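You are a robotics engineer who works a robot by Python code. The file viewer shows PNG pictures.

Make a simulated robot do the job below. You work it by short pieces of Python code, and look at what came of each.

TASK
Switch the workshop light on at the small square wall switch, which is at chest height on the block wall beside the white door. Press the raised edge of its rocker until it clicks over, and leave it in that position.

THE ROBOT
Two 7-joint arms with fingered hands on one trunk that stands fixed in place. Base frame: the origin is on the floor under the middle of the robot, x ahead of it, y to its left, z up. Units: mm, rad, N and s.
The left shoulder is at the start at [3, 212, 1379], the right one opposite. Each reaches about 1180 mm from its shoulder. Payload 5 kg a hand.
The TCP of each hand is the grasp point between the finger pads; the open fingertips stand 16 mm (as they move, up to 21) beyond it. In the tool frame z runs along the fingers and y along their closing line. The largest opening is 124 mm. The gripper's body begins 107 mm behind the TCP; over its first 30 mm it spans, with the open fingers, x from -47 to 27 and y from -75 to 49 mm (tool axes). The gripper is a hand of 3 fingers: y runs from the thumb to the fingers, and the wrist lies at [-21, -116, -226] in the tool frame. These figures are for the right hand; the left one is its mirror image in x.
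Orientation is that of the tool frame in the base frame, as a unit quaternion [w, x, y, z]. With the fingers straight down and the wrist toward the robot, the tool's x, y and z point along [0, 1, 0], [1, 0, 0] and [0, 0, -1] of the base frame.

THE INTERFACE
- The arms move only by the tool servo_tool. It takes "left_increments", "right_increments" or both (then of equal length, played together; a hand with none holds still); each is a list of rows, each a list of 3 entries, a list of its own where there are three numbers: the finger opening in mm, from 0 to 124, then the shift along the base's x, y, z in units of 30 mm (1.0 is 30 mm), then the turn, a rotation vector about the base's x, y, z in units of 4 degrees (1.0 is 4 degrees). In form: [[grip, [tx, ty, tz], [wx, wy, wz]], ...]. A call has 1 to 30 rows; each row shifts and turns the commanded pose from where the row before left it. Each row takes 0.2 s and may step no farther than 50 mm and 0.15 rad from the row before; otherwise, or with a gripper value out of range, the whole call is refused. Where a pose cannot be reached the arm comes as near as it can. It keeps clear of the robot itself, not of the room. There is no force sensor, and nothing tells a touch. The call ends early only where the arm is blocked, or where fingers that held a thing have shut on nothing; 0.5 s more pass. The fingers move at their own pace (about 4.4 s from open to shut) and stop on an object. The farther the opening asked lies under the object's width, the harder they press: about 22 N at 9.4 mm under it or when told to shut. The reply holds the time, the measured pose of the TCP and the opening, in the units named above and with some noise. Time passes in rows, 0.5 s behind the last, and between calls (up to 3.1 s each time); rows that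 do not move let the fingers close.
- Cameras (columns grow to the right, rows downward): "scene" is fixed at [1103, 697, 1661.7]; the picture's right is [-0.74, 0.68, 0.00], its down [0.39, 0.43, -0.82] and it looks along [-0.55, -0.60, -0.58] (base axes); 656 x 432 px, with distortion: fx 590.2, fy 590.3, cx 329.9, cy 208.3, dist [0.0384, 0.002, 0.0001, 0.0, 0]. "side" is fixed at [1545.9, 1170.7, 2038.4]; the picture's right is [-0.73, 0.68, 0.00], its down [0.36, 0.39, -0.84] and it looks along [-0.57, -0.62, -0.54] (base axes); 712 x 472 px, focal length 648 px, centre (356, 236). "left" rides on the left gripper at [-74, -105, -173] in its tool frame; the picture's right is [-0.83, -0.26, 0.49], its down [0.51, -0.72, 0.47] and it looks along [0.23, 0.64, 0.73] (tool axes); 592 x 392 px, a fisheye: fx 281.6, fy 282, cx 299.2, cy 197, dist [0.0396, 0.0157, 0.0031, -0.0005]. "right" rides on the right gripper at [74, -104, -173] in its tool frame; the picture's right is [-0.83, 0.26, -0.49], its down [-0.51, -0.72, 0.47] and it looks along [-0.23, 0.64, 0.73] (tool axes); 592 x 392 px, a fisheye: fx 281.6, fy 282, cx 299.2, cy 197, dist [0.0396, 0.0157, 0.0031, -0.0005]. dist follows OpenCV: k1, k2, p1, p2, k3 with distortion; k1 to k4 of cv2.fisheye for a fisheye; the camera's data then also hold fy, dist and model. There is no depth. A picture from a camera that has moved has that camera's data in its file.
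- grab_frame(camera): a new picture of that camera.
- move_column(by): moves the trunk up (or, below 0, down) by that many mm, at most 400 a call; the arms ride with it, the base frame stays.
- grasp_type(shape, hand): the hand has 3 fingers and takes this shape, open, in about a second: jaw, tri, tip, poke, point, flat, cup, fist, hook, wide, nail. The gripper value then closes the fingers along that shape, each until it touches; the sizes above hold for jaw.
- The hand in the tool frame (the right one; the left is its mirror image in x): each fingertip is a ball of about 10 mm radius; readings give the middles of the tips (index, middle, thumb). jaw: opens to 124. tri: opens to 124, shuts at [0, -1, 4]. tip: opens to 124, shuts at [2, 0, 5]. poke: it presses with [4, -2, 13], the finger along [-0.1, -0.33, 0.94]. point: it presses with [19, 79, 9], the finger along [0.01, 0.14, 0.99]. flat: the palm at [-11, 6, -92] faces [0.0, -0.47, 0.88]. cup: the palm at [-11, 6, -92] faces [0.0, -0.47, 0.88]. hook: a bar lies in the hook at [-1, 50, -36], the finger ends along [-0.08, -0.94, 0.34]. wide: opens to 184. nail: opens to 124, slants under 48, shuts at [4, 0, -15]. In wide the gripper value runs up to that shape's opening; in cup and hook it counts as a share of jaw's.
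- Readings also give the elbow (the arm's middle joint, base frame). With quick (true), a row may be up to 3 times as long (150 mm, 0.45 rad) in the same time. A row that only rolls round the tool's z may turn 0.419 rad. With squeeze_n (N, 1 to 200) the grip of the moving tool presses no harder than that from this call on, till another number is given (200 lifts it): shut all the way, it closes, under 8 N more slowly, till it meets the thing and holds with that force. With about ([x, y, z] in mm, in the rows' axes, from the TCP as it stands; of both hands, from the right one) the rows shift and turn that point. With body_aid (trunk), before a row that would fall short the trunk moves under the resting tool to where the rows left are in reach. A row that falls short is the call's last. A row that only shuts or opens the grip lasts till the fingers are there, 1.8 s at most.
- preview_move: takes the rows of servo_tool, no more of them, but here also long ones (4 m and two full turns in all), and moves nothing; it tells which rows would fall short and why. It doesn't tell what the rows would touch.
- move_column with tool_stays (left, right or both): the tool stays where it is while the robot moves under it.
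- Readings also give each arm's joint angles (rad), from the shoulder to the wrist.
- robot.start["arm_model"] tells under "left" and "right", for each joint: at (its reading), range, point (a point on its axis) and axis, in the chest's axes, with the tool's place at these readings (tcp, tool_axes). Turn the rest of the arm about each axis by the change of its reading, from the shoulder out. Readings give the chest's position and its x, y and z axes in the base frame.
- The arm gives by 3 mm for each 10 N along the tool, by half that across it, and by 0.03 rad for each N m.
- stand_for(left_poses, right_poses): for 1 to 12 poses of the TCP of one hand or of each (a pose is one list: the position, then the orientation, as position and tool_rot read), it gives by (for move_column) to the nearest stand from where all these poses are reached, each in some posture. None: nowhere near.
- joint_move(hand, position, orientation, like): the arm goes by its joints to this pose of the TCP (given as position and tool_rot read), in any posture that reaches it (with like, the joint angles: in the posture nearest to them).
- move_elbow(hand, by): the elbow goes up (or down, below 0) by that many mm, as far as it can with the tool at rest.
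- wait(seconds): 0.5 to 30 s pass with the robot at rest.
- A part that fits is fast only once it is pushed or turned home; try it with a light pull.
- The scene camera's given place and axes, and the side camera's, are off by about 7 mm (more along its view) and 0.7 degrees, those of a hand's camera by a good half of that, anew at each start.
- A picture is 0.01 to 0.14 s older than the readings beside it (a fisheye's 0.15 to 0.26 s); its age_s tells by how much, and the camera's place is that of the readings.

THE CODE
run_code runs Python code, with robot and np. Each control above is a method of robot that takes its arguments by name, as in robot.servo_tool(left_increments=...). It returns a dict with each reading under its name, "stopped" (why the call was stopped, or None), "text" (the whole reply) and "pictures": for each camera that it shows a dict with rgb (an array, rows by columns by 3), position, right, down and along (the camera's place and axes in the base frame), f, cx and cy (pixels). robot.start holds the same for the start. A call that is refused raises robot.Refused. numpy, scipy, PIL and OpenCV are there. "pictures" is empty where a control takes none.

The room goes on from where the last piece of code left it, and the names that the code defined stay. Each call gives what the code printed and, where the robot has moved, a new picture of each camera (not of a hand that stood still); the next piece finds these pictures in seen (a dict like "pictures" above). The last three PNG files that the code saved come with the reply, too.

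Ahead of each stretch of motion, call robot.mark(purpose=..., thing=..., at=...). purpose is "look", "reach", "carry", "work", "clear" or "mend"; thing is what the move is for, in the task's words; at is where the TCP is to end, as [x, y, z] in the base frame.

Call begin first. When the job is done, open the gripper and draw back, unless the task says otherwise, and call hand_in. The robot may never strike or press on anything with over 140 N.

Request:
begin()

```text
The code runs in /workdir/runs/start0.
clock: 0.0
left_position: [569.4, 444.9, 1357.8]
left_tool_rot: [0.0, 0.707, 0.707, 0.0]
left_opening: 123.9
left_shape: jaw
left_fingertips: [[-10.0, 70.4, 4.1], [16.5, 70.0, 5.0], [-0.2, -71.9, 2.2]]
left_joint angles: [1.126, 1.26, -0.412, 2.004, 1.293, -1.66, 0.538]
left_elbow: [154.0, 661.5, 1322.3]
right_position: [495.2, -91.8, 1045.4]
right_tool_rot: [0.0, 0.707, 0.707, 0.0]
right_opening: 123.4
right_shape: jaw
right_fingertips: [[8.6, 71.1, 3.2], [-16.5, 72.8, 4.9], [0.0, -71.9, 2.3]]
right_joint angles: [0.581, 0.531, -0.649, 2.396, 0.307, -1.897, 0.874]
right_elbow: [217.6, -434.6, 1013.4]
trunk travel left (down, up): [-563.0, 0.0]
chest position: [-17.1, -0.1, 1380.4]
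chest axes: [[0.9931, 0.0, -0.1172], [0.0, 1.0, 0.0], [0.1172, 0.0, 0.9931]]
at 0 s; pictures: scene, right, left, side
```

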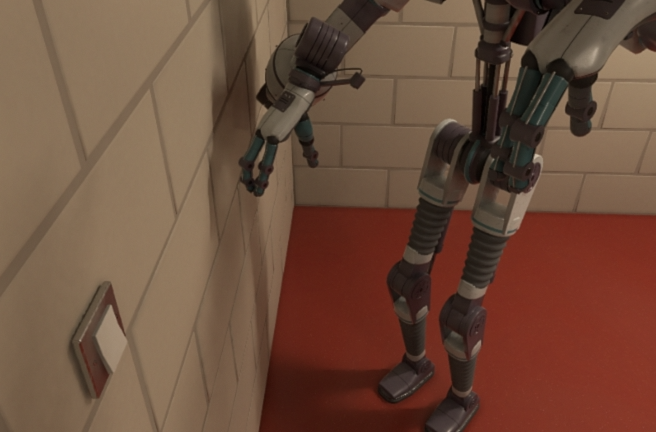

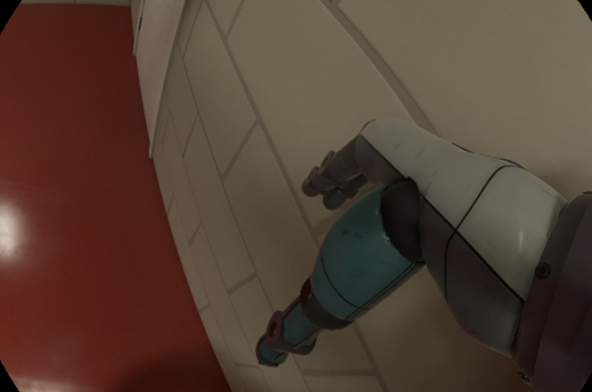

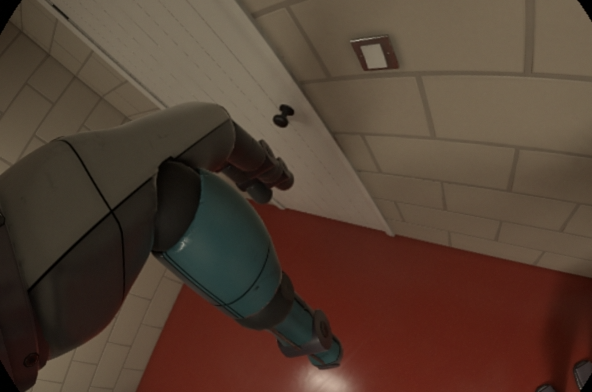

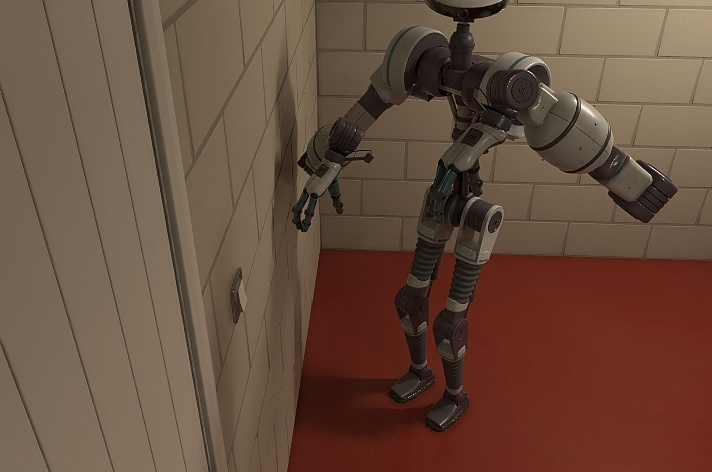

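```python
import cv2, json
from PIL import Image
S=robot.start
print(S.keys())
P=S['pictures']
for k,v in P.items():
    print(k,{a:b for a,b in v.items() if a!='rgb'})
def crop(p,box,s,name):
    im=Image.fromarray(np.asarray(p['rgb']).astype(np.uint8)).crop(box)
    im=im.resize((im.width*s,im.height*s),Image.BICUBIC)
    a=np.asarray(im).astype(float); a=np.clip(a*1.5,0,255).astype(np.uint8)
    Image.fromarray(a).save(name)
crop(P['scene'],(50,270,150,410),7,'a.png')
crop(P['side'],(215,255,265,335),12,'b.png')
crop(P['left'],(335,20,415,85),12,'c.png')
print(S['arm_model'])
```

```text
dict_keys(['stopped', 'text', 'clock', 'left_position', 'left_tool_rot', 'left_opening', 'left_shape', 'left_fingertips', 'left_joint angles', 'left_elbow', 'right_position', 'right_tool_rot', 'right_opening', 'right_shape', 'right_fingertips', 'right_joint angles', 'right_elbow', 'trunk travel left (down, up)', 'chest position', 'chest axes', 'pictures', 'arm_model'])
scene {'position': array([1103. ,  697. , 1661.7]), 'right': array([-0.737 ,  0.6759,  0.    ]), 'down': array([ 0.3914,  0.4268, -0.8153]), 'along': array([-0.551 , -0.6009, -0.5791]), 'f': 590.2, 'cx': 329.9, 'cy': 208.3, 'fy': 590.3, 'dist': array([0.0384, 0.002 , 0.0001, 0.    , 0.    ]), 'model': 'radial', 'age_s': 0.085}
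right {'position': array([ 388.7,  -18. , 1218.1]), 'right': array([ 0.2615, -0.83  ,  0.4928]), 'down': array([-0.7226, -0.5068, -0.4702]), 'along': array([ 0.64  , -0.2331, -0.7321]), 'f': 281.6, 'cx': 299.2, 'cy': 197.0, 'fy': 282.0, 'dist': array([ 0.0396,  0.0157,  0.0031, -0.0005]), 'model': 'fisheye', 'age_s': 0.205}
left {'position': array([ 466. ,  372.6, 1530.9]), 'right': array([-0.2625, -0.8307, -0.4908]), 'down': array([-0.7209,  0.507 , -0.4725]), 'along': array([ 0.6415,  0.2298, -0.732 ]), 'f': 281.6, 'cx': 299.2, 'cy': 197.0, 'fy': 282.0, 'dist': array([ 0.0396,  0.0157,  0.0031, -0.0005]), 'model': 'fisheye', 'age_s': 0.246}
side {'position': array([1545.9, 1170.7, 2038.4]), 'right': array([-0.7346,  0.6785,  0.    ]), 'down': array([ 0.3644,  0.3946, -0.8435]), 'along': array([-0.5723, -0.6196, -0.5371]), 'f': 648.4, 'cx': 356.0, 'cy': 236.0, 'age_s': 0.123}
{'left': {'at': [1.12504, 1.261, -0.4126, 2.00329, 1.29346, -1.66068, 0.53791], 'range': [[-1.15192, 2.96706], [-0.40143, 2.56563], [-2.56563, 2.56563], [0.03491, 2.51327], [-2.86234, 2.86234], [-2.00713, 2.00713], [-3.00197, 3.00197]], 'point': [[20.0, 127.9, 0.0], [20.0, 211.7, 0.0], [59.5, 348.4, -18.9], [178.2, 663.0, -39.1], [276.8, 620.1, 59.3], [443.8, 466.8, 256.3], [481.8, 466.8, 216.6]], 'axis': [[0.0, -1.0, 0.0], [0.4311, 0.0, 0.9023], [-0.2751, -0.9524, 0.1314], [0.6144, -0.2793, -0.7379], [-0.556, 0.5102, -0.6561], [-0.3701, -0.8588, -0.3542], [-0.6913, 0.0, 0.7226]], 'slides': [False, False, False, False, False, False, False], 'tcp': [585.2, 445.5, 45.9], 'tool_axes': [[-0.0001, 1.0, 0.0], [0.9931, 0.0001, 0.1173], [0.1173, 0.0, -0.9931]]}, 'right': {'at': [0.58032, 0.53093, -0.65014, 2.39634, 0.30718, -1.89787, 0.87389], 'range': [[-1.15192, 2.96706], [-0.40143, 2.56563], [-2.56563,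 2.56563], [0.03491, 2.51327], [-2.86234, 2.86234], [-2.00713, 2.00713], [-3.00197, 3.00197]], 'point': [[20.0, -128.0, 0.0], [20.0, -211.7, 0.0], [87.8, -284.4, -103.5], [276.1, -435.2, -338.5], [340.4, -331.2, -259.2], [405.9, -113.1, -63.3], [443.9, -113.2, -103.1]], 'axis': [[0.0, -1.0, 0.0], [-0.8363, 0.0, -0.5483], [0.4728, -0.5063, -0.7212], [0.2852, -0.6865, 0.6689], [0.2179, 0.7261, 0.6522], [0.5541, -0.6422, 0.5297], [0.6908, -0.0004, -0.723]], 'slides': [False, False, False, False, False, False, False], 'tcp': [547.2, -91.9, -273.8], 'tool_axes': [[0.0006, 1.0, 0.0], [0.9932, -0.0006, 0.1166], [0.1166, 0.0, -0.9932]]}}
at 0 s; pictures: a.png, b.png, c.png
```

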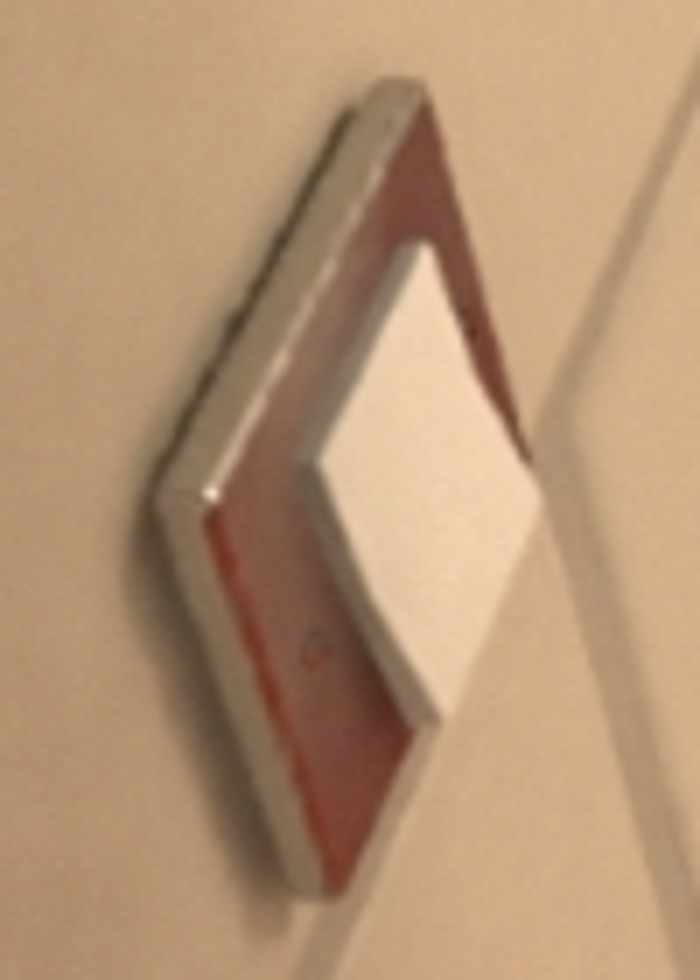

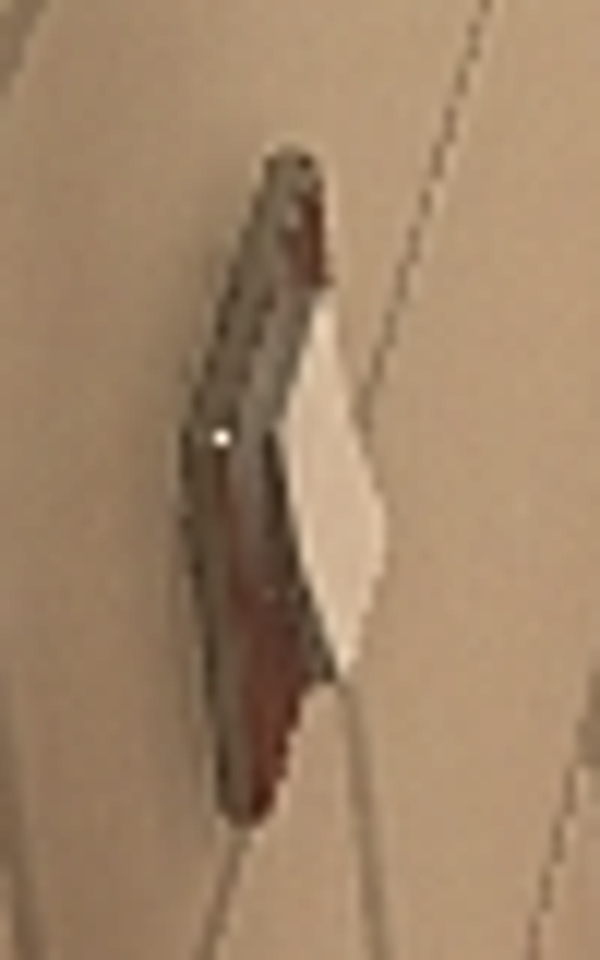

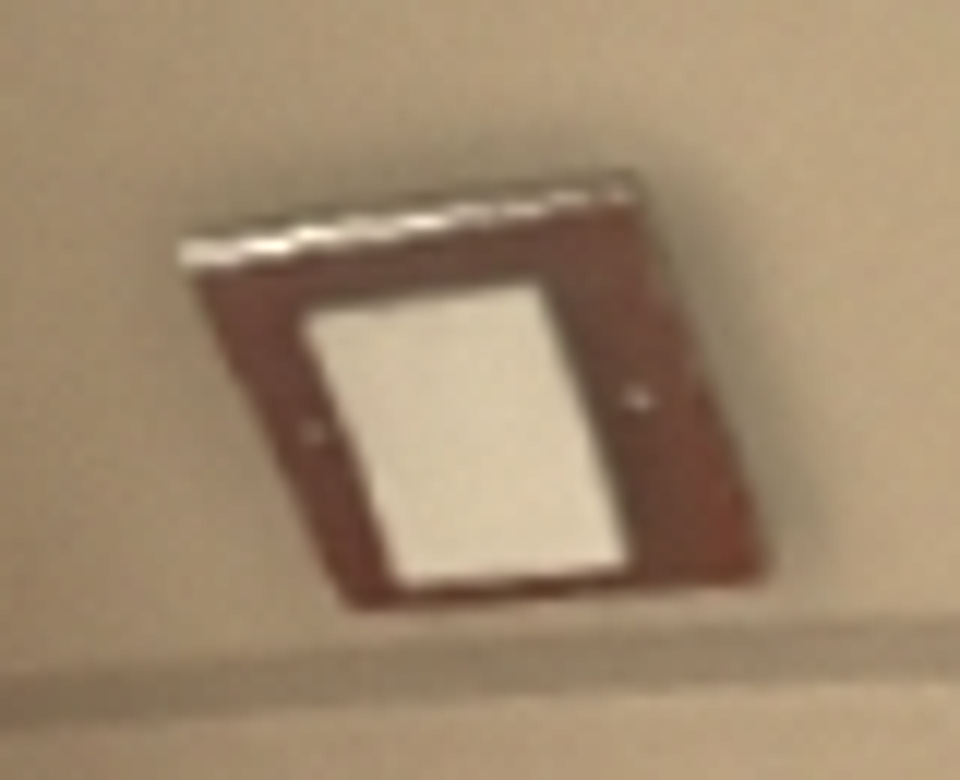

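```python
from scipy.spatial.transform import Rotation as R
np.set_printoptions(precision=3,suppress=True)
def Kof(p): return np.array([[p['f'],0,p['cx']],[0,p.get('fy',p['f']),p['cy']],[0,0,1.]])
def ray(p,uv):
    K=Kof(p); u=np.array(uv,float).reshape(1,1,2)
    m=p.get('model')
    if m=='fisheye': x=cv2.fisheye.undistortPoints(u,K,np.array(p['dist'],float)).ravel()
    elif m=='radial': x=cv2.undistortPoints(u,K,np.array(p['dist'],float)).ravel()
    else: x=np.array([(uv[0]-p['cx'])/p['f'],(uv[1]-p['cy'])/p['f']])
    d=x[0]*np.array(p['right'])+x[1]*np.array(p['down'])+np.array(p['along'])
    return np.array(p['position'],float),d/np.linalg.norm(d)
def proj(p,X):
    X=np.atleast_2d(X)-p['position']
    c=np.stack([X@p['right'],X@p['down'],X@p['along']],1).reshape(-1,1,3)
    K=Kof(p); m=p.get('model')
    if m=='fisheye': return cv2.fisheye.projectPoints(c,np.zeros(3),np.zeros(3),K,np.array(p['dist'],float))[0].reshape(-1,2)
    return cv2.projectPoints(c,np.zeros(3),np.zeros(3),K,np.array(p.get('dist',np.zeros(5)),float))[0].reshape(-1,2)
def tri(rays):
    A=np.zeros((3,3));b=np.zeros(3)
    for o,d in rays:
        M=np.eye(3)-np.outer(d,d);A+=M;b+=M@o
    X=np.linalg.solve(A,b)
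    return X,[round(float(np.linalg.norm(np.cross(X-o,d))),1) for o,d in rays]
def uc(o,s,uv): return (o[0]+uv[0]/s-0.5,o[1]+uv[1]/s-0.5)
sc=dict(rTL=(318,460),rTR=(425,242),rBR=(542,497),rBL=(443,720),pTL=(210,497),pTR=(428,90),pBL=(338,895))
lf=dict(rTL=(303,318),rTR=(540,285),rBR=(630,562),rBL=(403,585),pTL=(185,262),pTR=(637,195),pBR=(772,578),pBL=(345,610))
sd=dict(rTL=(280,430),rTR=(325,295),rBR=(388,530),rBL=(345,680),pTL=(222,437),pTR=(318,165),pBL=(258,825))
pts={}
for k in sc:
    rs=[ray(P['scene'],uc((50,270),7,sc[k])),ray(P['left'],uc((335,20),12,lf[k])),ray(P['side'],uc((215,255),12,sd[k]))]
    print(k,tri(rs),tri(rs[:2])); pts[k]=tri(rs[:2])[0]
def floor(p,uv):
    o,d=ray(p,uv);return o-d*o[2]/d[2]
for c,l in (('scene',[(295,207),(260,430)]),('side',[(321,250),(288,470)]),('left',[(395,236),(590,278)]),('right',[(152,160),(232,390)])):
    a,b=[floor(P[c],u) for u in l]; d=b-a
    print(c,a,b,np.degrees(np.arctan2(d[1],d[0])))
```

```text
rTL (array([1001.712,  231.749, 1225.451]), [10.9, 3.5, 7.4]) (array([1000.557,  234.537, 1223.231]), [7.2, 7.2])
rTR (array([ 971.333,  199.629, 1223.526]), [10.7, 4.7, 6.0]) (array([ 969.656,  202.325, 1222.417]), [7.6, 7.6])
rBR (array([ 966.296,  204.276, 1169.053]), [11.4, 3.6, 7.8]) (array([ 965.199,  207.138, 1166.65 ]), [7.5, 7.5])
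rBL (array([ 997.199,  236.234, 1169.963]), [10.8, 2.6, 8.3]) (array([ 996.426,  239.055, 1167.006]), [6.7, 6.7])
pTL (array([1018.502,  242.182, 1238.488]), [10.6, 3.0, 7.6]) (array([1017.093,  245.135, 1236.381]), [6.8, 6.8])
pTR (array([ 959.512,  181.953, 1236.023]), [11.1, 4.9, 6.3]) (array([ 958.063,  184.651, 1234.593]), [8.0, 8.0])
pBL (array([1020.659,  242.813, 1155.647]), [11.0, 2.9, 8.1]) (array([1019.067,  245.981, 1153.552]), [6.9, 6.9])
scene [ -360.042 -1150.349     0.   ] [ 504.651 -283.211    0.   ] 45.08087569172016
side [ -380.42  -1206.846     0.   ] [ 664.778 -157.576    0.   ] 45.11139904473097
left [1165.08   386.066    0.   ] [ 401.599 -380.9      0.   ] -134.86952068291998
right [1153.695  385.847    0.   ] [ 371.715 -416.049    0.   ] -134.27961009519902
at 0 s; pictures: none, as the robot has not moved
```

```python
ang=np.radians(45.2)
t=np.array([np.cos(ang),np.sin(ang),0]); n=np.array([-np.sin(ang),np.cos(ang),0]); up=np.array([0,0,1.])
def Rq(q): return R.from_quat([q[1],q[2],q[3],q[0]])
R0=Rq(S['left_tool_rot']); p0=np.array(S['left_position'])
dR=R.from_rotvec(-t*np.pi/2); R1=dR*R0
print(R1.as_matrix().T)
tipL=np.array([-4,-2,13.])
press=np.array([982,219,1180.])
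pre=press+70*n-R1.apply(tipL)
def rows(dp,rv,N,g):
    s=(1-np.cos(np.pi*np.arange(N+1)/N))/2; ds=np.diff(s)
    return [[g,(np.array(dp)*d/30).tolist(),(np.degrees(np.array(rv))*d/4).tolist()] for d in ds]
rw=rows(pre-p0,dR.as_rotvec(),18,124)
print(pre)
r=robot.preview_move(left_increments=rw+rows(-85*n,[0,0,0],4,124))
print(r['text'])
```

```text
[[ 0.5    0.503 -0.705]
 [ 0.497  0.5    0.71 ]
 [ 0.71  -0.705 -0.   ]]
[ 926.099  280.499 1178.601]
every row is in reach
left fingertips at the last pose, as now bent (base frame): [[1020.0, 249.0, 1236.0], [1033.0, 261.0, 1218.0], [952.0, 184.0, 1128.0]]
at 0 s; pictures: scene, side
```

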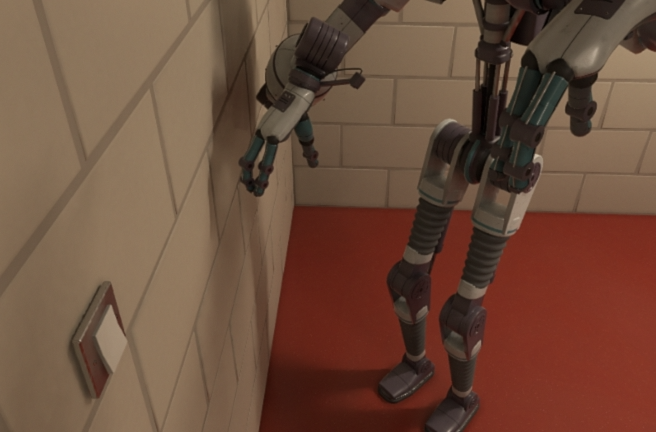

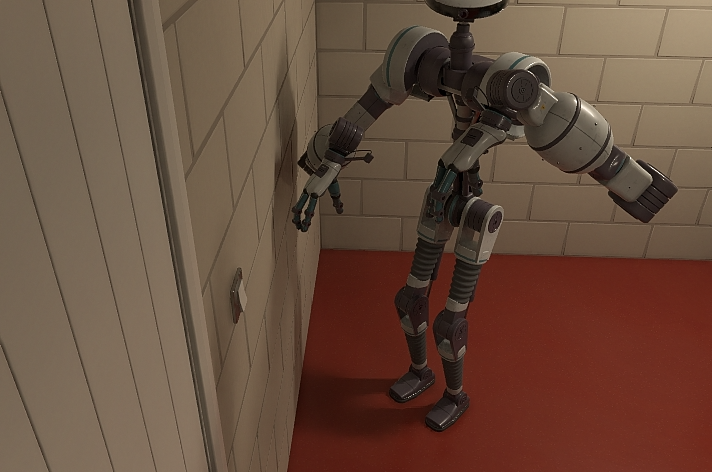

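```python
pre=press+60*n-R1.apply(tipL)
robot.mark(purpose="reach",thing="raised edge of the wall switch's rocker",at=pre.round(0).tolist())
r=robot.grasp_type(shape="poke",hand="left")
print(r['text'])
```

```text
clock: 1.6
left_position: [569.2, 445.1, 1358.0]
left_tool_rot: [0.001, 0.707, 0.707, 0.001]
left_opening: 0.0
left_shape: poke
left_fingertips: [[-3.9, 6.0, 5.4], [13.4, -2.7, -51.7], [-19.1, 0.1, -43.0]]
left_joint angles: [1.124, 1.262, -0.412, 2.004, 1.293, -1.66, 0.538]
left_elbow: [154.0, 661.5, 1322.3]
right_position: [495.1, -91.7, 1045.6]
right_tool_rot: [0.0, 0.707, 0.707, 0.0]
right_opening: 123.4
right_shape: jaw
right_fingertips: [[8.6, 71.1, 3.2], [-16.5, 72.8, 4.9], [0.0, -71.9, 2.3]]
right_joint angles: [0.581, 0.531, -0.649, 2.396, 0.307, -1.897, 0.874]
right_elbow: [217.6, -434.6, 1013.4]
trunk travel left (down, up): [-563.0, 0.0]
chest position: [-17.2, -0.1, 1380.4]
chest axes: [[0.9931, 0.0, -0.117], [0.0, 1.0, 0.0], [0.117, 0.0, 0.9931]]
at 2 s; pictures: scene, left, side
```

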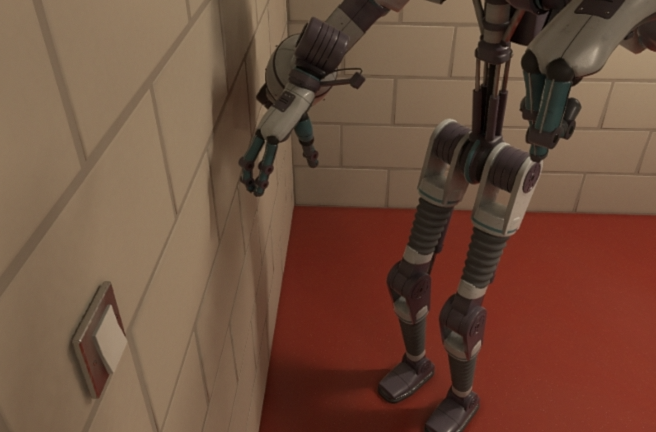

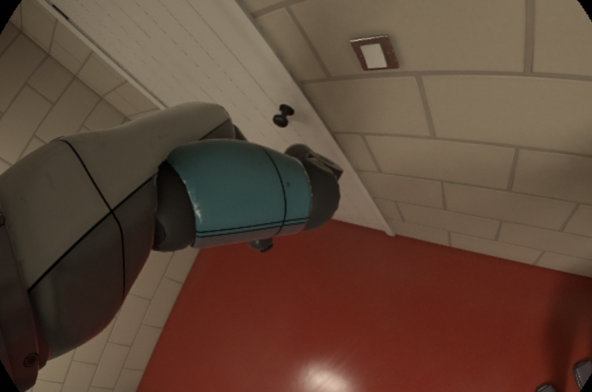

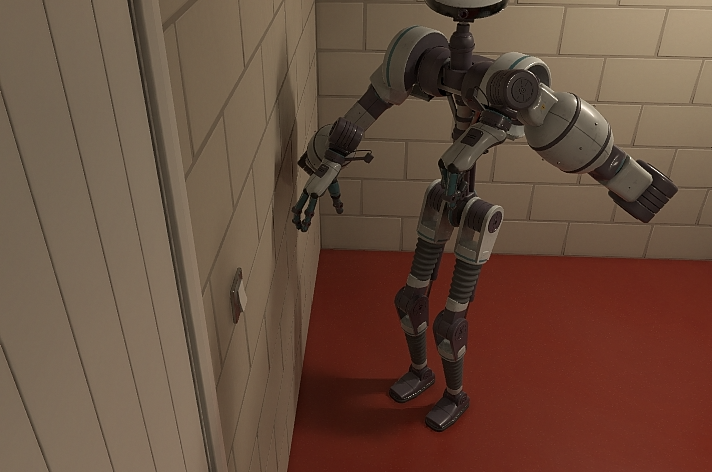

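```python
P1=dict(seen); r1=r
tipL=np.array([-4,3,14.])
pre=press+60*n-R1.apply(tipL)
robot.mark(purpose="reach",thing="raised edge of the wall switch's rocker",at=pre.round(0).tolist())
r=robot.servo_tool(left_increments=rows(pre-p0,dR.as_rotvec(),18,0))
print(pre, R1.as_quat()); print(r['text'])
```

```text
[ 930.002  271.657 1175.053] [0.5   0.5   0.002 0.707]
clock: 5.7
left_position: [929.0, 273.4, 1176.8]
left_tool_rot: [0.707, 0.501, 0.499, 0.002]
left_opening: 0.0
left_shape: poke
left_fingertips: [[-5.3, 2.7, 4.1], [13.2, -4.4, -57.0], [-8.3, -4.2, -50.2]]
left_joint angles: [0.922, 0.695, -0.862, 1.208, 1.044, 0.506, 0.836]
left_elbow: [297.4, 497.6, 1127.2]
right_position: [495.2, -91.9, 1045.3]
right_tool_rot: [0.0, 0.707, 0.707, 0.0]
right_opening: 123.4
right_shape: jaw
right_fingertips: [[8.6, 71.1, 3.2], [-16.5, 72.8, 4.9], [0.0, -71.9, 2.3]]
right_joint angles: [0.579, 0.531, -0.649, 2.396, 0.307, -1.897, 0.874]
right_elbow: [217.6, -434.6, 1013.4]
left joints allow a turn about the tool's z of: [1.571, -0.349]
trunk travel left (down, up): [-563.0, 0.0]
chest position: [-17.0, -0.1, 1380.4]
chest axes: [[0.9931, 0.0, -0.1173], [0.0, 1.0, 0.0], [0.1173, 0.0, 0.9931]]
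at 6 s; pictures: scene, left, side
```

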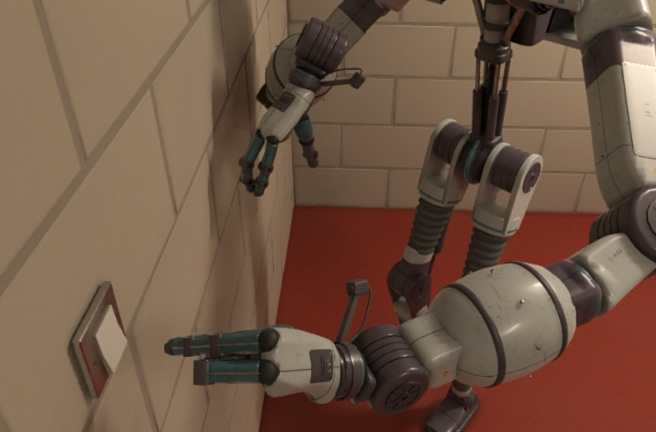

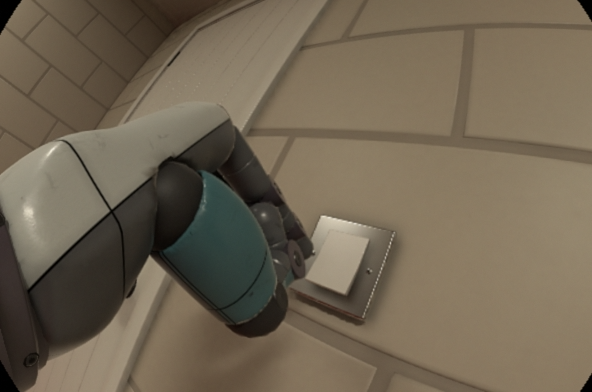

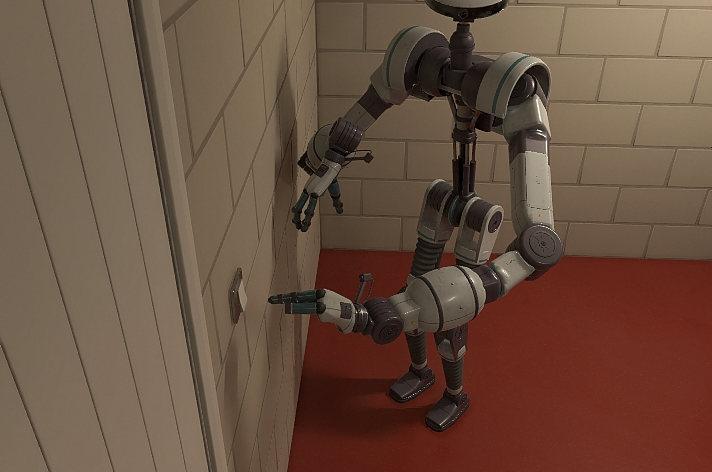

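```python
r2=r
def avg(cam,N=5):
    fs=[robot.grab_frame(camera=cam) for _ in range(N)]
    ps=[f['pictures'][cam] for f in fs]
    p=dict(ps[-1]); p['rgb']=np.mean([q['rgb'] for q in ps],0)
    for k in ('position','right','down','along'): p[k]=np.mean([q[k] for q in ps],0)
    return p,fs[-1]
P2={}
for c in ('left','scene','side'):
    P2[c],f=avg(c)
print(f['text'])
print({a:b for a,b in P2['left'].items() if a!='rgb'})
crop(P2['left'],(270,205,410,335),7,'a.png')
crop(P2['scene'],(60,270,220,410),6,'b.png')
crop(P2['side'],(220,255,310,335),10,'c.png')
ball=np.array(r2['left_position'])+Rq(r2['left_tool_rot']).apply(r2['left_fingertips'][0])
print(ball)
for c,o,s in (('left',(270,205),7),('scene',(60,270),6),('side',(220,255),10)):
    print(c,(proj(P2[c],ball)+0.5-o)*s)
```

```text
taken
{'position': array([ 719.2,  305.7, 1156.2]), 'right': array([-0.197, -0.896,  0.398]), 'down': array([ 0.229, -0.437, -0.87 ]), 'along': array([ 0.953, -0.081,  0.291]), 'f': 281.6, 'cx': 299.2, 'cy': 197.0, 'fy': 282.0, 'dist': array([ 0.04 ,  0.016,  0.003, -0.001]), 'model': 'fisheye', 'age_s': 0.23}
[ 930.584  269.182 1182.447]
left [[221.881 328.672]]
scene [[706.598 427.684]]
side [[609.566 487.01 ]]
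at 6 s; pictures: a.png, b.png, c.png
```

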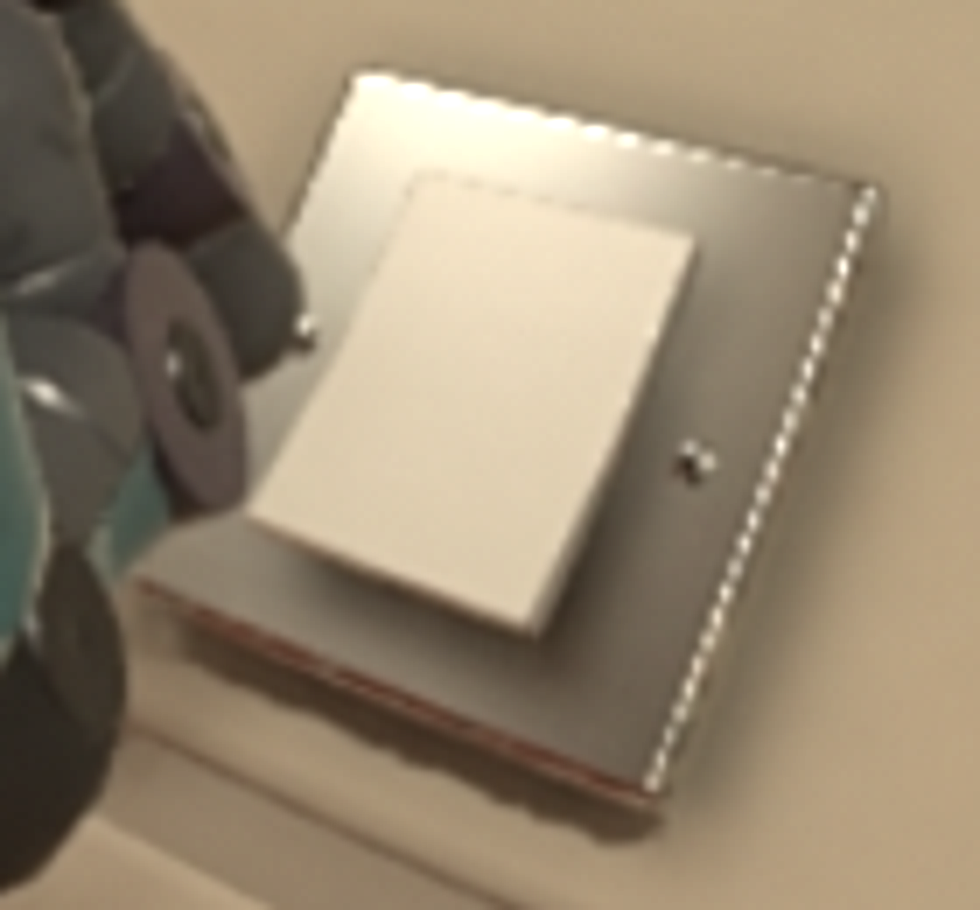

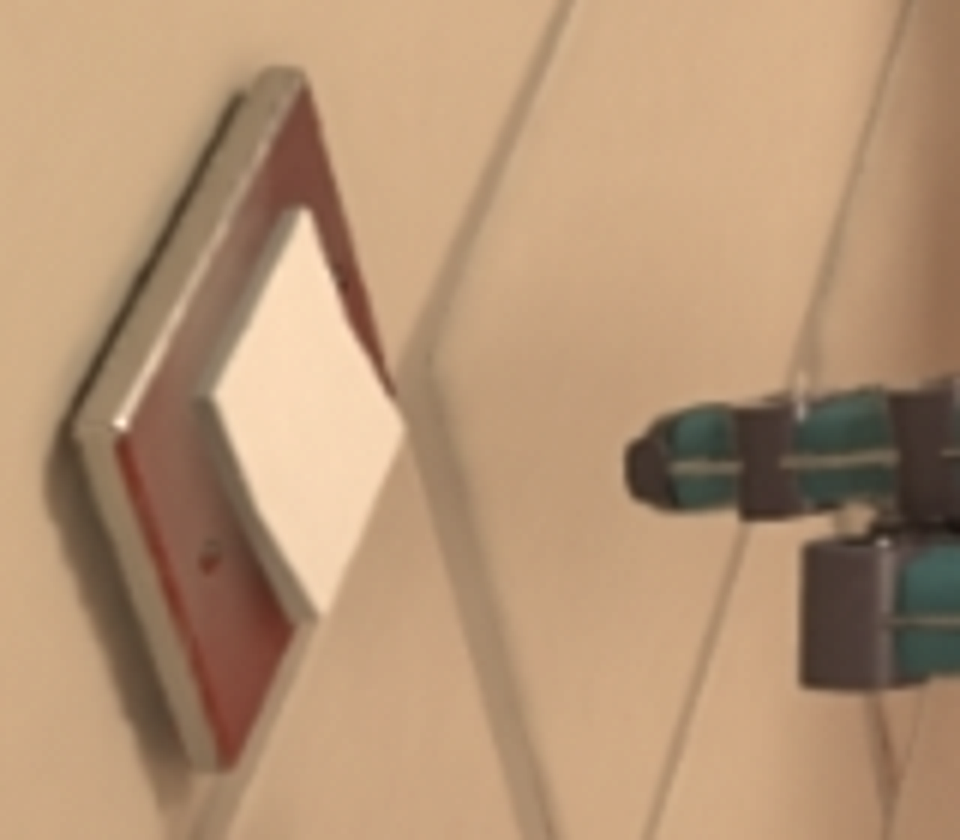

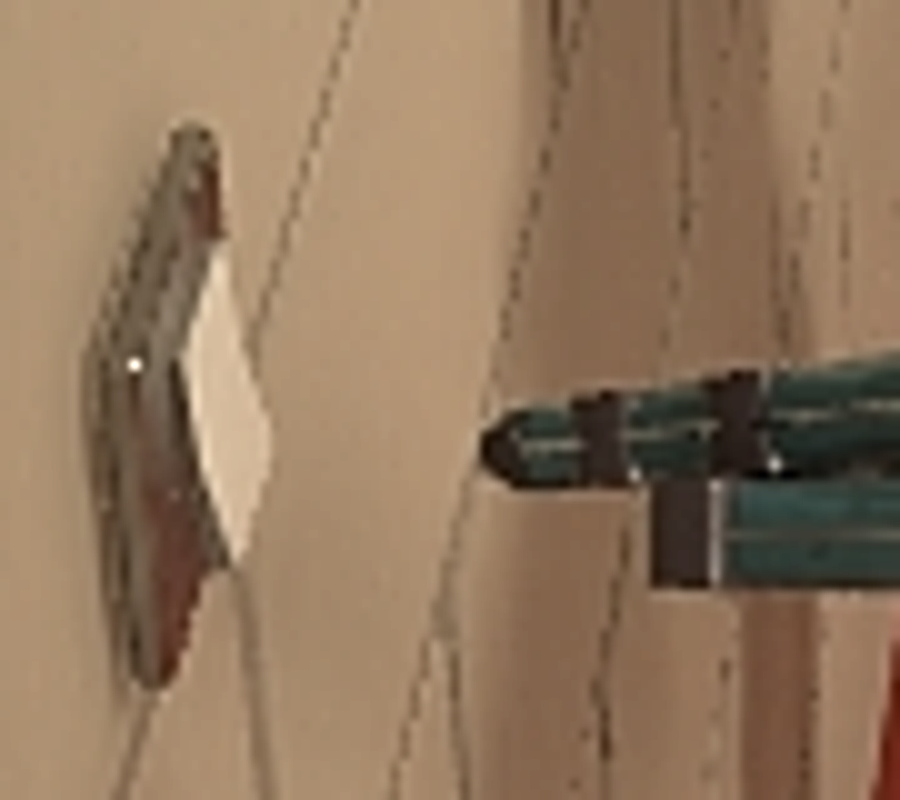

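```python
from scipy.optimize import least_squares
l2=dict(rTL=(420,176),rTR=(692,238),rBR=(528,625),rBL=(248,513),pTL=(357,72),pTR=(868,190),pBR=(648,795),pBL=(130,578),sL=(303,332),sR=(695,463))
sc2=dict(rTL=(212,396),rTR=(305,207),rBR=(405,428),rBL=(320,617),pTL=(120,428),pTR=(305,78),pBL=(230,768),sL=(210,556),sR=(342,277))
lf.update(sL=(315,433),sR=(638,400))
obs=[]
for k,v in l2.items(): obs.append((0,P2['left'],k,uc((270,205),7,v),0.7))
for k,v in lf.items(): obs.append((0,P['left'],k,uc((335,20),12,v),0.8))
for k,v in sc2.items(): obs.append((1,P['scene'],k,uc((60,270),6,v),0.7))
for k,v in sd.items(): obs.append((2,P['side'],k,uc((215,255),12,v),0.8))
obs+=[(0,P2['left'],'ball',uc((270,205),7,(226,303)),1.5),(1,P['scene'],'ball',uc((60,270),6,(675,464)),1.2),(2,P['side'],'ball',uc((220,255),10,(524,450)),0.8)]
obs+=[(1,P['scene'],'ball0',(537,152),2.0)]
ball0=np.array(r1['left_position'])+Rq(r1['left_tool_rot']).apply(r1['left_fingertips'][0])
def adj(p,e):
    q=dict(p);M=np.stack([p['right'],p['down'],p['along']],1)
    q['position']=p['position']+M@e[:3]; M2=M@R.from_rotvec(e[3:]).as_matrix()
    q['right'],q['down'],q['along']=M2.T; return q
def model(x):
    c=x[:3];a=x[3];pw,ph,rw_,zt,zb,ht,hb,sw=x[4:12]
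    tt=np.array([np.cos(a),np.sin(a),0]);nn=np.array([-np.sin(a),np.cos(a),0])
    f=lambda u,v,w:c+u*tt+v*up+w*nn
    return dict(pTL=f(pw,ph,0),pTR=f(-pw,ph,0),pBL=f(pw,-ph,0),pBR=f(-pw,-ph,0),rTL=f(rw_,zt,ht),rTR=f(-rw_,zt,ht),rBL=f(rw_,zb,hb),rBR=f(-rw_,zb,hb),sL=f(sw,0,0.5),sR=f(-sw,0,0.5),ball=ball,ball0=ball0)
def res(x):
    m=model(x);E=x[12:].reshape(3,6);o=[]
    for i,p,k,uv,s in obs: o+=list((proj(adj(p,E[i]),m[k])[0]-uv)/s)
    for i,s in enumerate((0.55,1,1)): o+=list(E[i]/(s*np.array([5,5,8,.009,.009,.009])))
    o.append((x[3]-ang)/0.007)
    return np.array(o)
x0=np.r_[989,213,1196,ang,43,43,22,28,-28,4,10,30,np.zeros(18)]
sol=least_squares(res,x0,x_scale='jac');x=sol.x
print(x[:12],np.degrees(x[3]));print(x[12:].reshape(3,6));print(np.sqrt(np.mean(sol.fun**2)),np.sqrt(np.diag(np.linalg.inv(sol.jac.T@sol.jac)))[:12])
print(sol.fun[-27:])
C=x[:3]; print('ball rel (t,up,n)',(ball-C)@t,(ball-C)@up,(ball-C)@n)
```

```text
[ 980.915  220.851 1192.131    0.787   41.285   40.932   21.611   27.428
  -26.739    3.803   10.591   31.365] 45.098480735603964
[[ 1.453  1.365  8.071 -0.014 -0.002  0.   ]
 [ 1.511 -0.078  6.871  0.007 -0.    -0.005]
 [ 2.654  1.841 -0.346 -0.004  0.01  -0.007]]
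0.6608406994288225 [1.049 0.989 0.961 0.005 0.354 0.36  0.286 0.458 0.455 0.492 0.515 0.415]
[-1.292 -0.019  1.166 -0.833  0.354 -0.312 -0.135  0.119  0.528  0.496
  1.834 -2.839 -0.4    0.015  0.302 -0.016  0.859  0.766 -0.044 -0.576
  0.531  0.368 -0.043 -0.437  1.116 -0.782 -0.253]
ball rel (t,up,n) -1.1704533789176454 -9.684181467853932 69.76887486688398
at 6 s; pictures: none, as the robot has not moved
```

```python
dn=[5,11,13,10,6,4,3,2.5,2,1.5]
fz=[.2,.35,.3,.15,0,0,0,0,0,0]
lat=-9*up+1.0*t
rw=[[0,((-a*n+b*lat)/30).tolist(),[0,0,0]] for a,b in zip(dn,fz)]
goal=np.array(r2['left_position'])-sum(dn)*n+lat
robot.mark(purpose="work",thing="raised edge of the wall switch's rocker",at=goal.round(0).tolist())
r3=robot.servo_tool(left_increments=rw)
print(goal);print(r3['text'])
def rel(r):
    b=np.array(r['left_position'])+Rq(r['left_tool_rot']).apply(r['left_fingertips'][0])-C
    return np.array([b@t,b@up,b@n])
print(rel(r3))
P3={c:avg(c,3)[0] for c in ('left','scene','side')}
def crop(p,box,s,name,g=1.1):
    im=Image.fromarray(np.clip(np.asarray(p['rgb'])*g,0,255).astype(np.uint8)).crop(box)
    im.resize((im.width*s,im.height*s),Image.BICUBIC).save(name)
crop(P3['left'],(240,160,400,320),6,'a.png')
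crop(P3['scene'],(60,270,220,410),6,'b.png')
crop(P3['side'],(220,255,310,335),10,'c.png')
```

```text
[ 970.86   233.241 1167.8  ]
clock: 8.1
left_position: [969.5, 236.1, 1167.1]
left_tool_rot: [0.708, 0.499, 0.5, 0.002]
left_opening: 0.0
left_shape: poke
left_fingertips: [[-5.5, -0.3, 3.7], [13.2, -4.4, -57.0], [-8.3, -4.2, -50.2]]
left_joint angles: [0.997, 0.579, -0.906, 1.051, 0.991, 0.536, 0.873]
left_elbow: [336.4, 448.0, 1129.6]
right_position: [492.4, -91.7, 1045.2]
right_tool_rot: [0.0, 0.707, 0.707, 0.0]
right_opening: 123.4
right_shape: jaw
right_fingertips: [[8.6, 71.1, 3.2], [-16.5, 72.8, 4.9], [0.0, -71.9, 2.3]]
right_joint angles: [0.579, 0.531, -0.649, 2.396, 0.307, -1.897, 0.874]
right_elbow: [219.6, -434.2, 1014.0]
left joints allow a turn about the tool's z of: [0.873, -0.349]
trunk travel left (down, up): [-563.0, 0.0]
chest position: [-18.9, 1.3, 1381.5]
chest axes: [[0.9932, -0.0001, -0.1163], [0.0, 1.0, -0.0007], [0.1163, 0.0007, 0.9932]]
[ -1.33  -21.354  15.151]
at 8 s; pictures: scene, left, side, a.png, b.png, c.png
```

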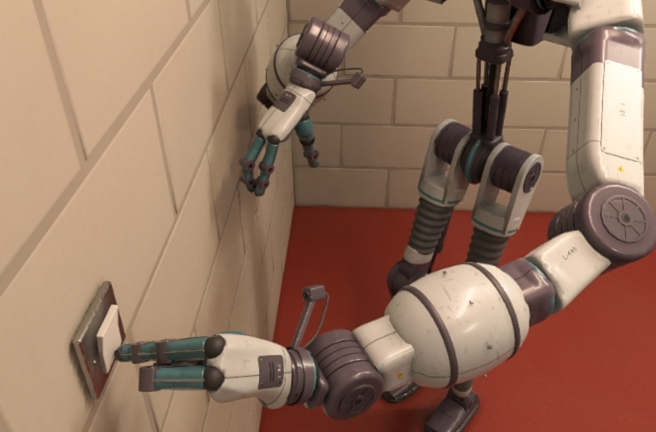

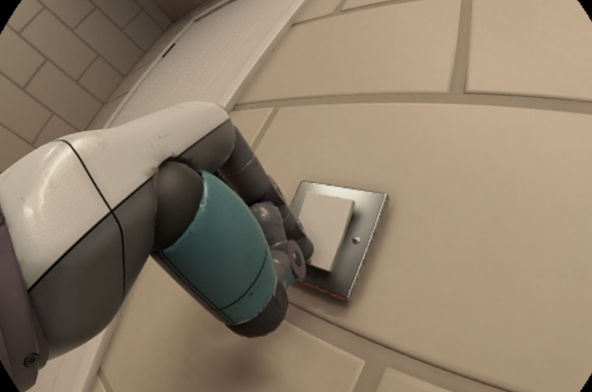

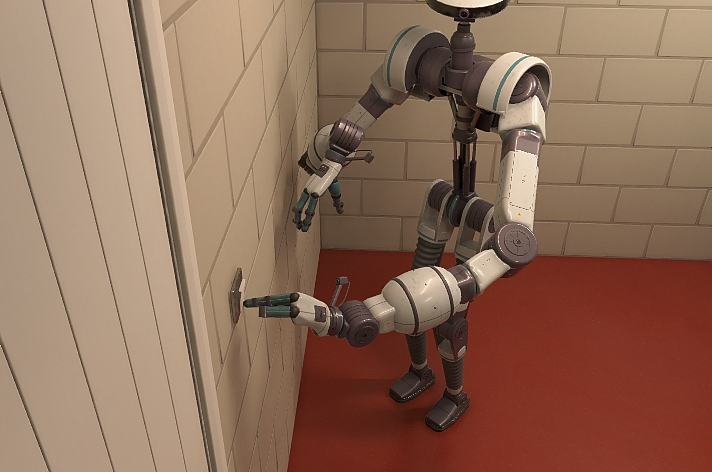

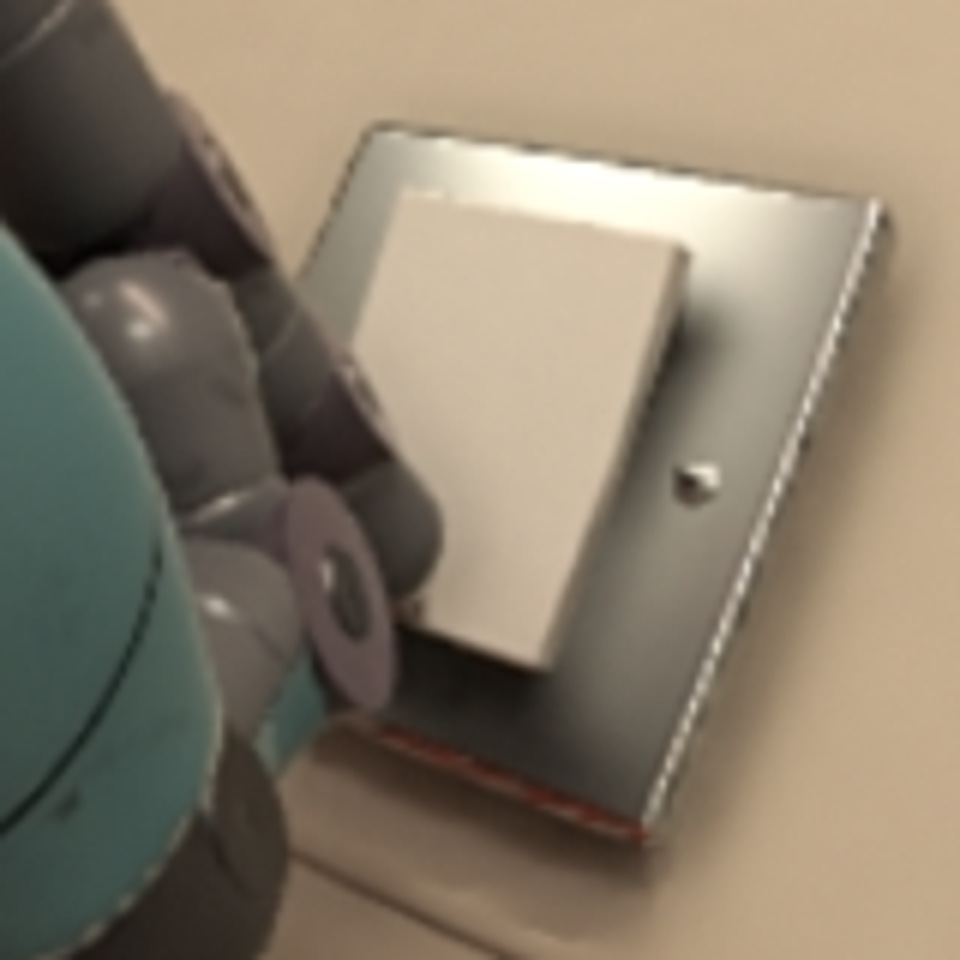

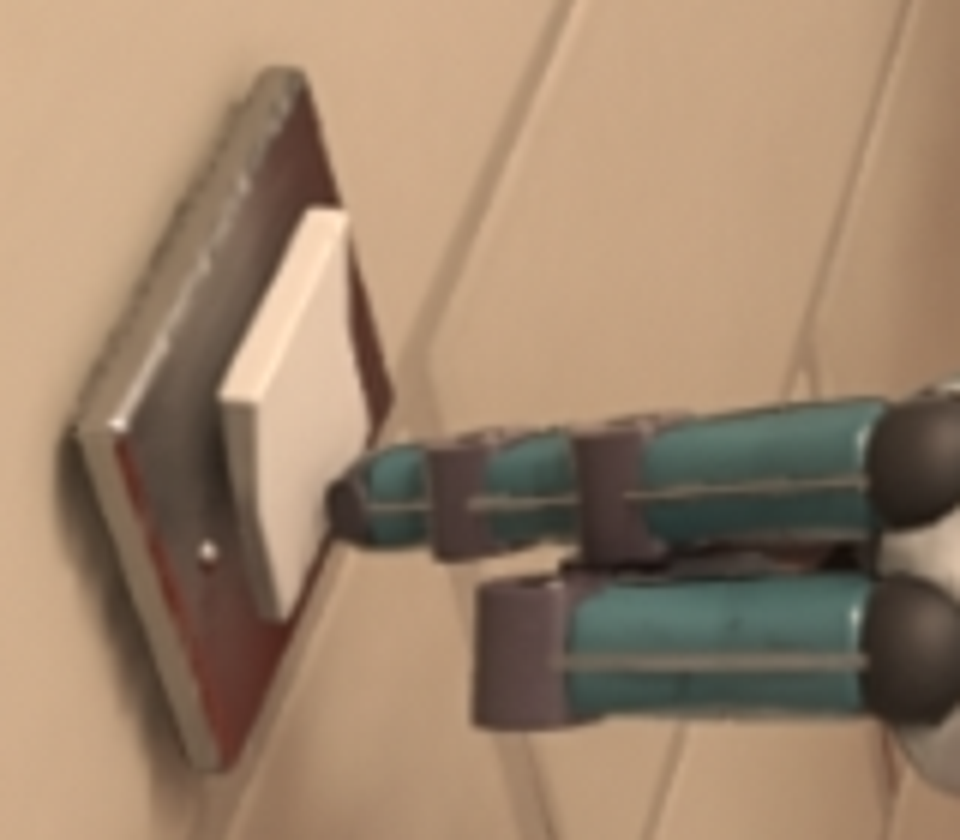

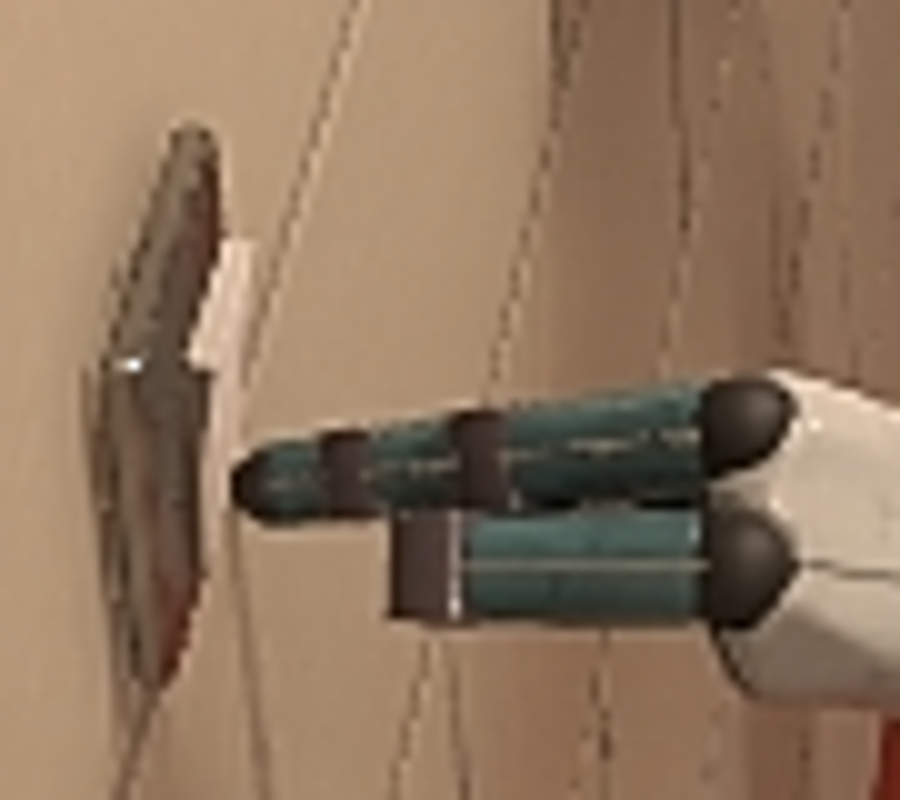

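```python
rw=rows(170*n,[0,0,0],8,0)
for w in rw[3:]: w[0]=124
robot.mark(purpose="clear",thing="wall switch",at=(goal+170*n).round(0).tolist())
r4=robot.servo_tool(left_increments=rw)
print(r4['text'],rel(r4))
P4={c:avg(c,3)[0] for c in ('scene','side')}
crop(P4['scene'],(60,270,220,410),6,'b.png')
print([float(np.mean(q['side']['rgb'][:,:200])) for q in (P,P3,P4)])
```

```text
clock: 10.2
left_position: [850.7, 352.5, 1166.8]
left_tool_rot: [0.706, 0.501, 0.501, 0.003]
left_opening: 0.0
left_shape: poke
left_fingertips: [[-5.4, -0.1, 4.8], [13.2, -4.4, -57.0], [-7.5, -5.1, -50.9]]
left_joint angles: [0.773, 0.89, -0.81, 1.382, 1.084, 0.557, 0.867]
left_elbow: [219.8, 567.0, 1140.6]
right_position: [494.1, -91.8, 1045.6]
right_tool_rot: [0.0, 0.707, 0.707, 0.0]
right_opening: 123.4
right_shape: jaw
right_fingertips: [[8.6, 71.1, 3.2], [-16.5, 72.8, 4.9], [0.0, -71.9, 2.3]]
right_joint angles: [0.579, 0.531, -0.651, 2.396, 0.307, -1.897, 0.874]
right_elbow: [219.6, -434.2, 1014.0]
left joints allow a turn about the tool's z of: [5.061, -0.349]
trunk travel left (down, up): [-563.0, 0.0]
chest position: [-18.6, -0.1, 1381.7]
chest axes: [[0.9932, 0.0001, -0.1165], [-0.0001, 1.0, 0.0], [0.1165, 0.0001, 0.9932]] [ -2.241 -21.617 180.344]
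[100.68151129943503, 153.12684439736344, 153.0928684086629]
at 10 s; pictures: scene, left, side, b.png
```

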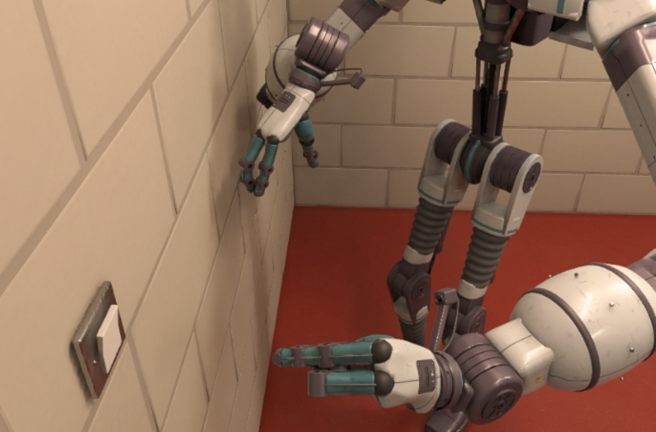

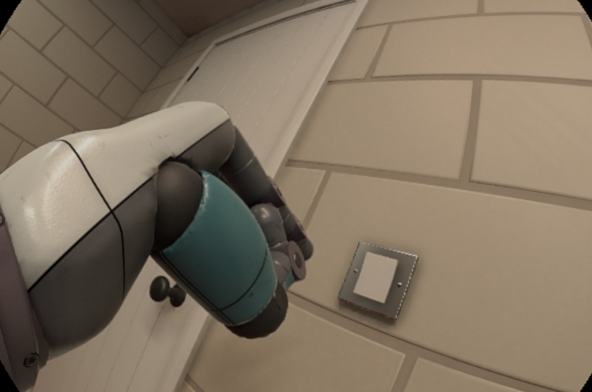

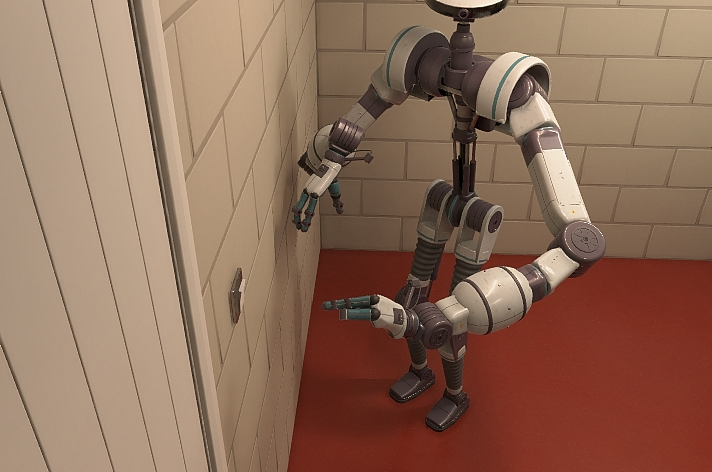

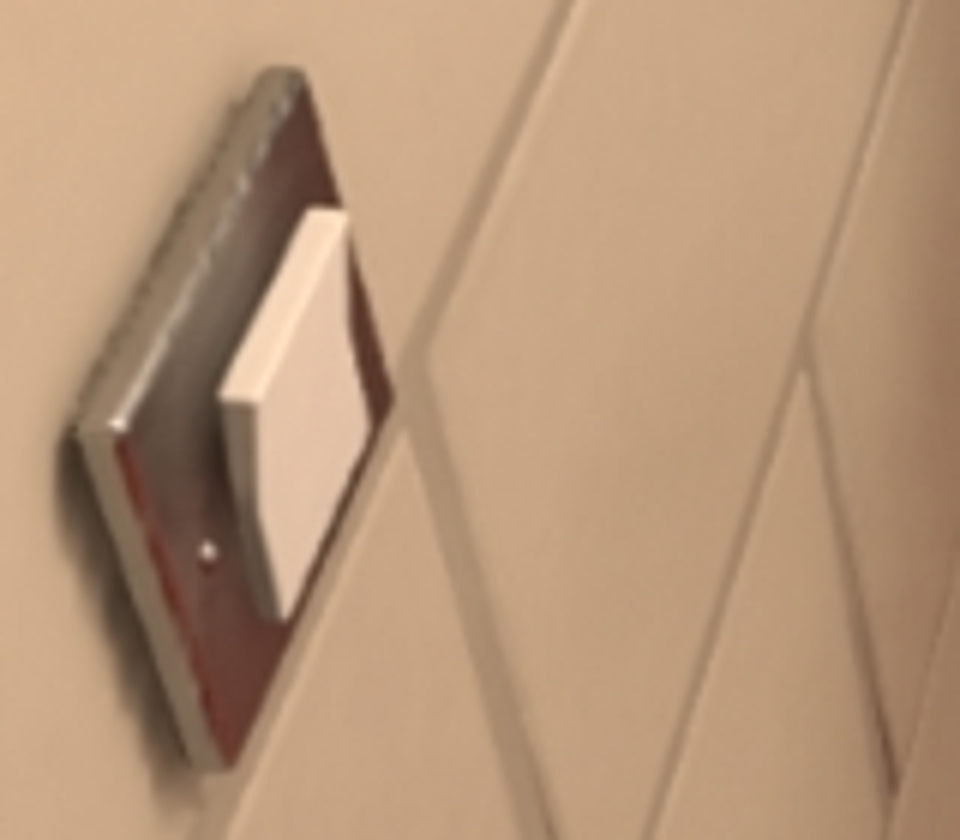

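Request:
hand_in()

```text
Handed in.
```

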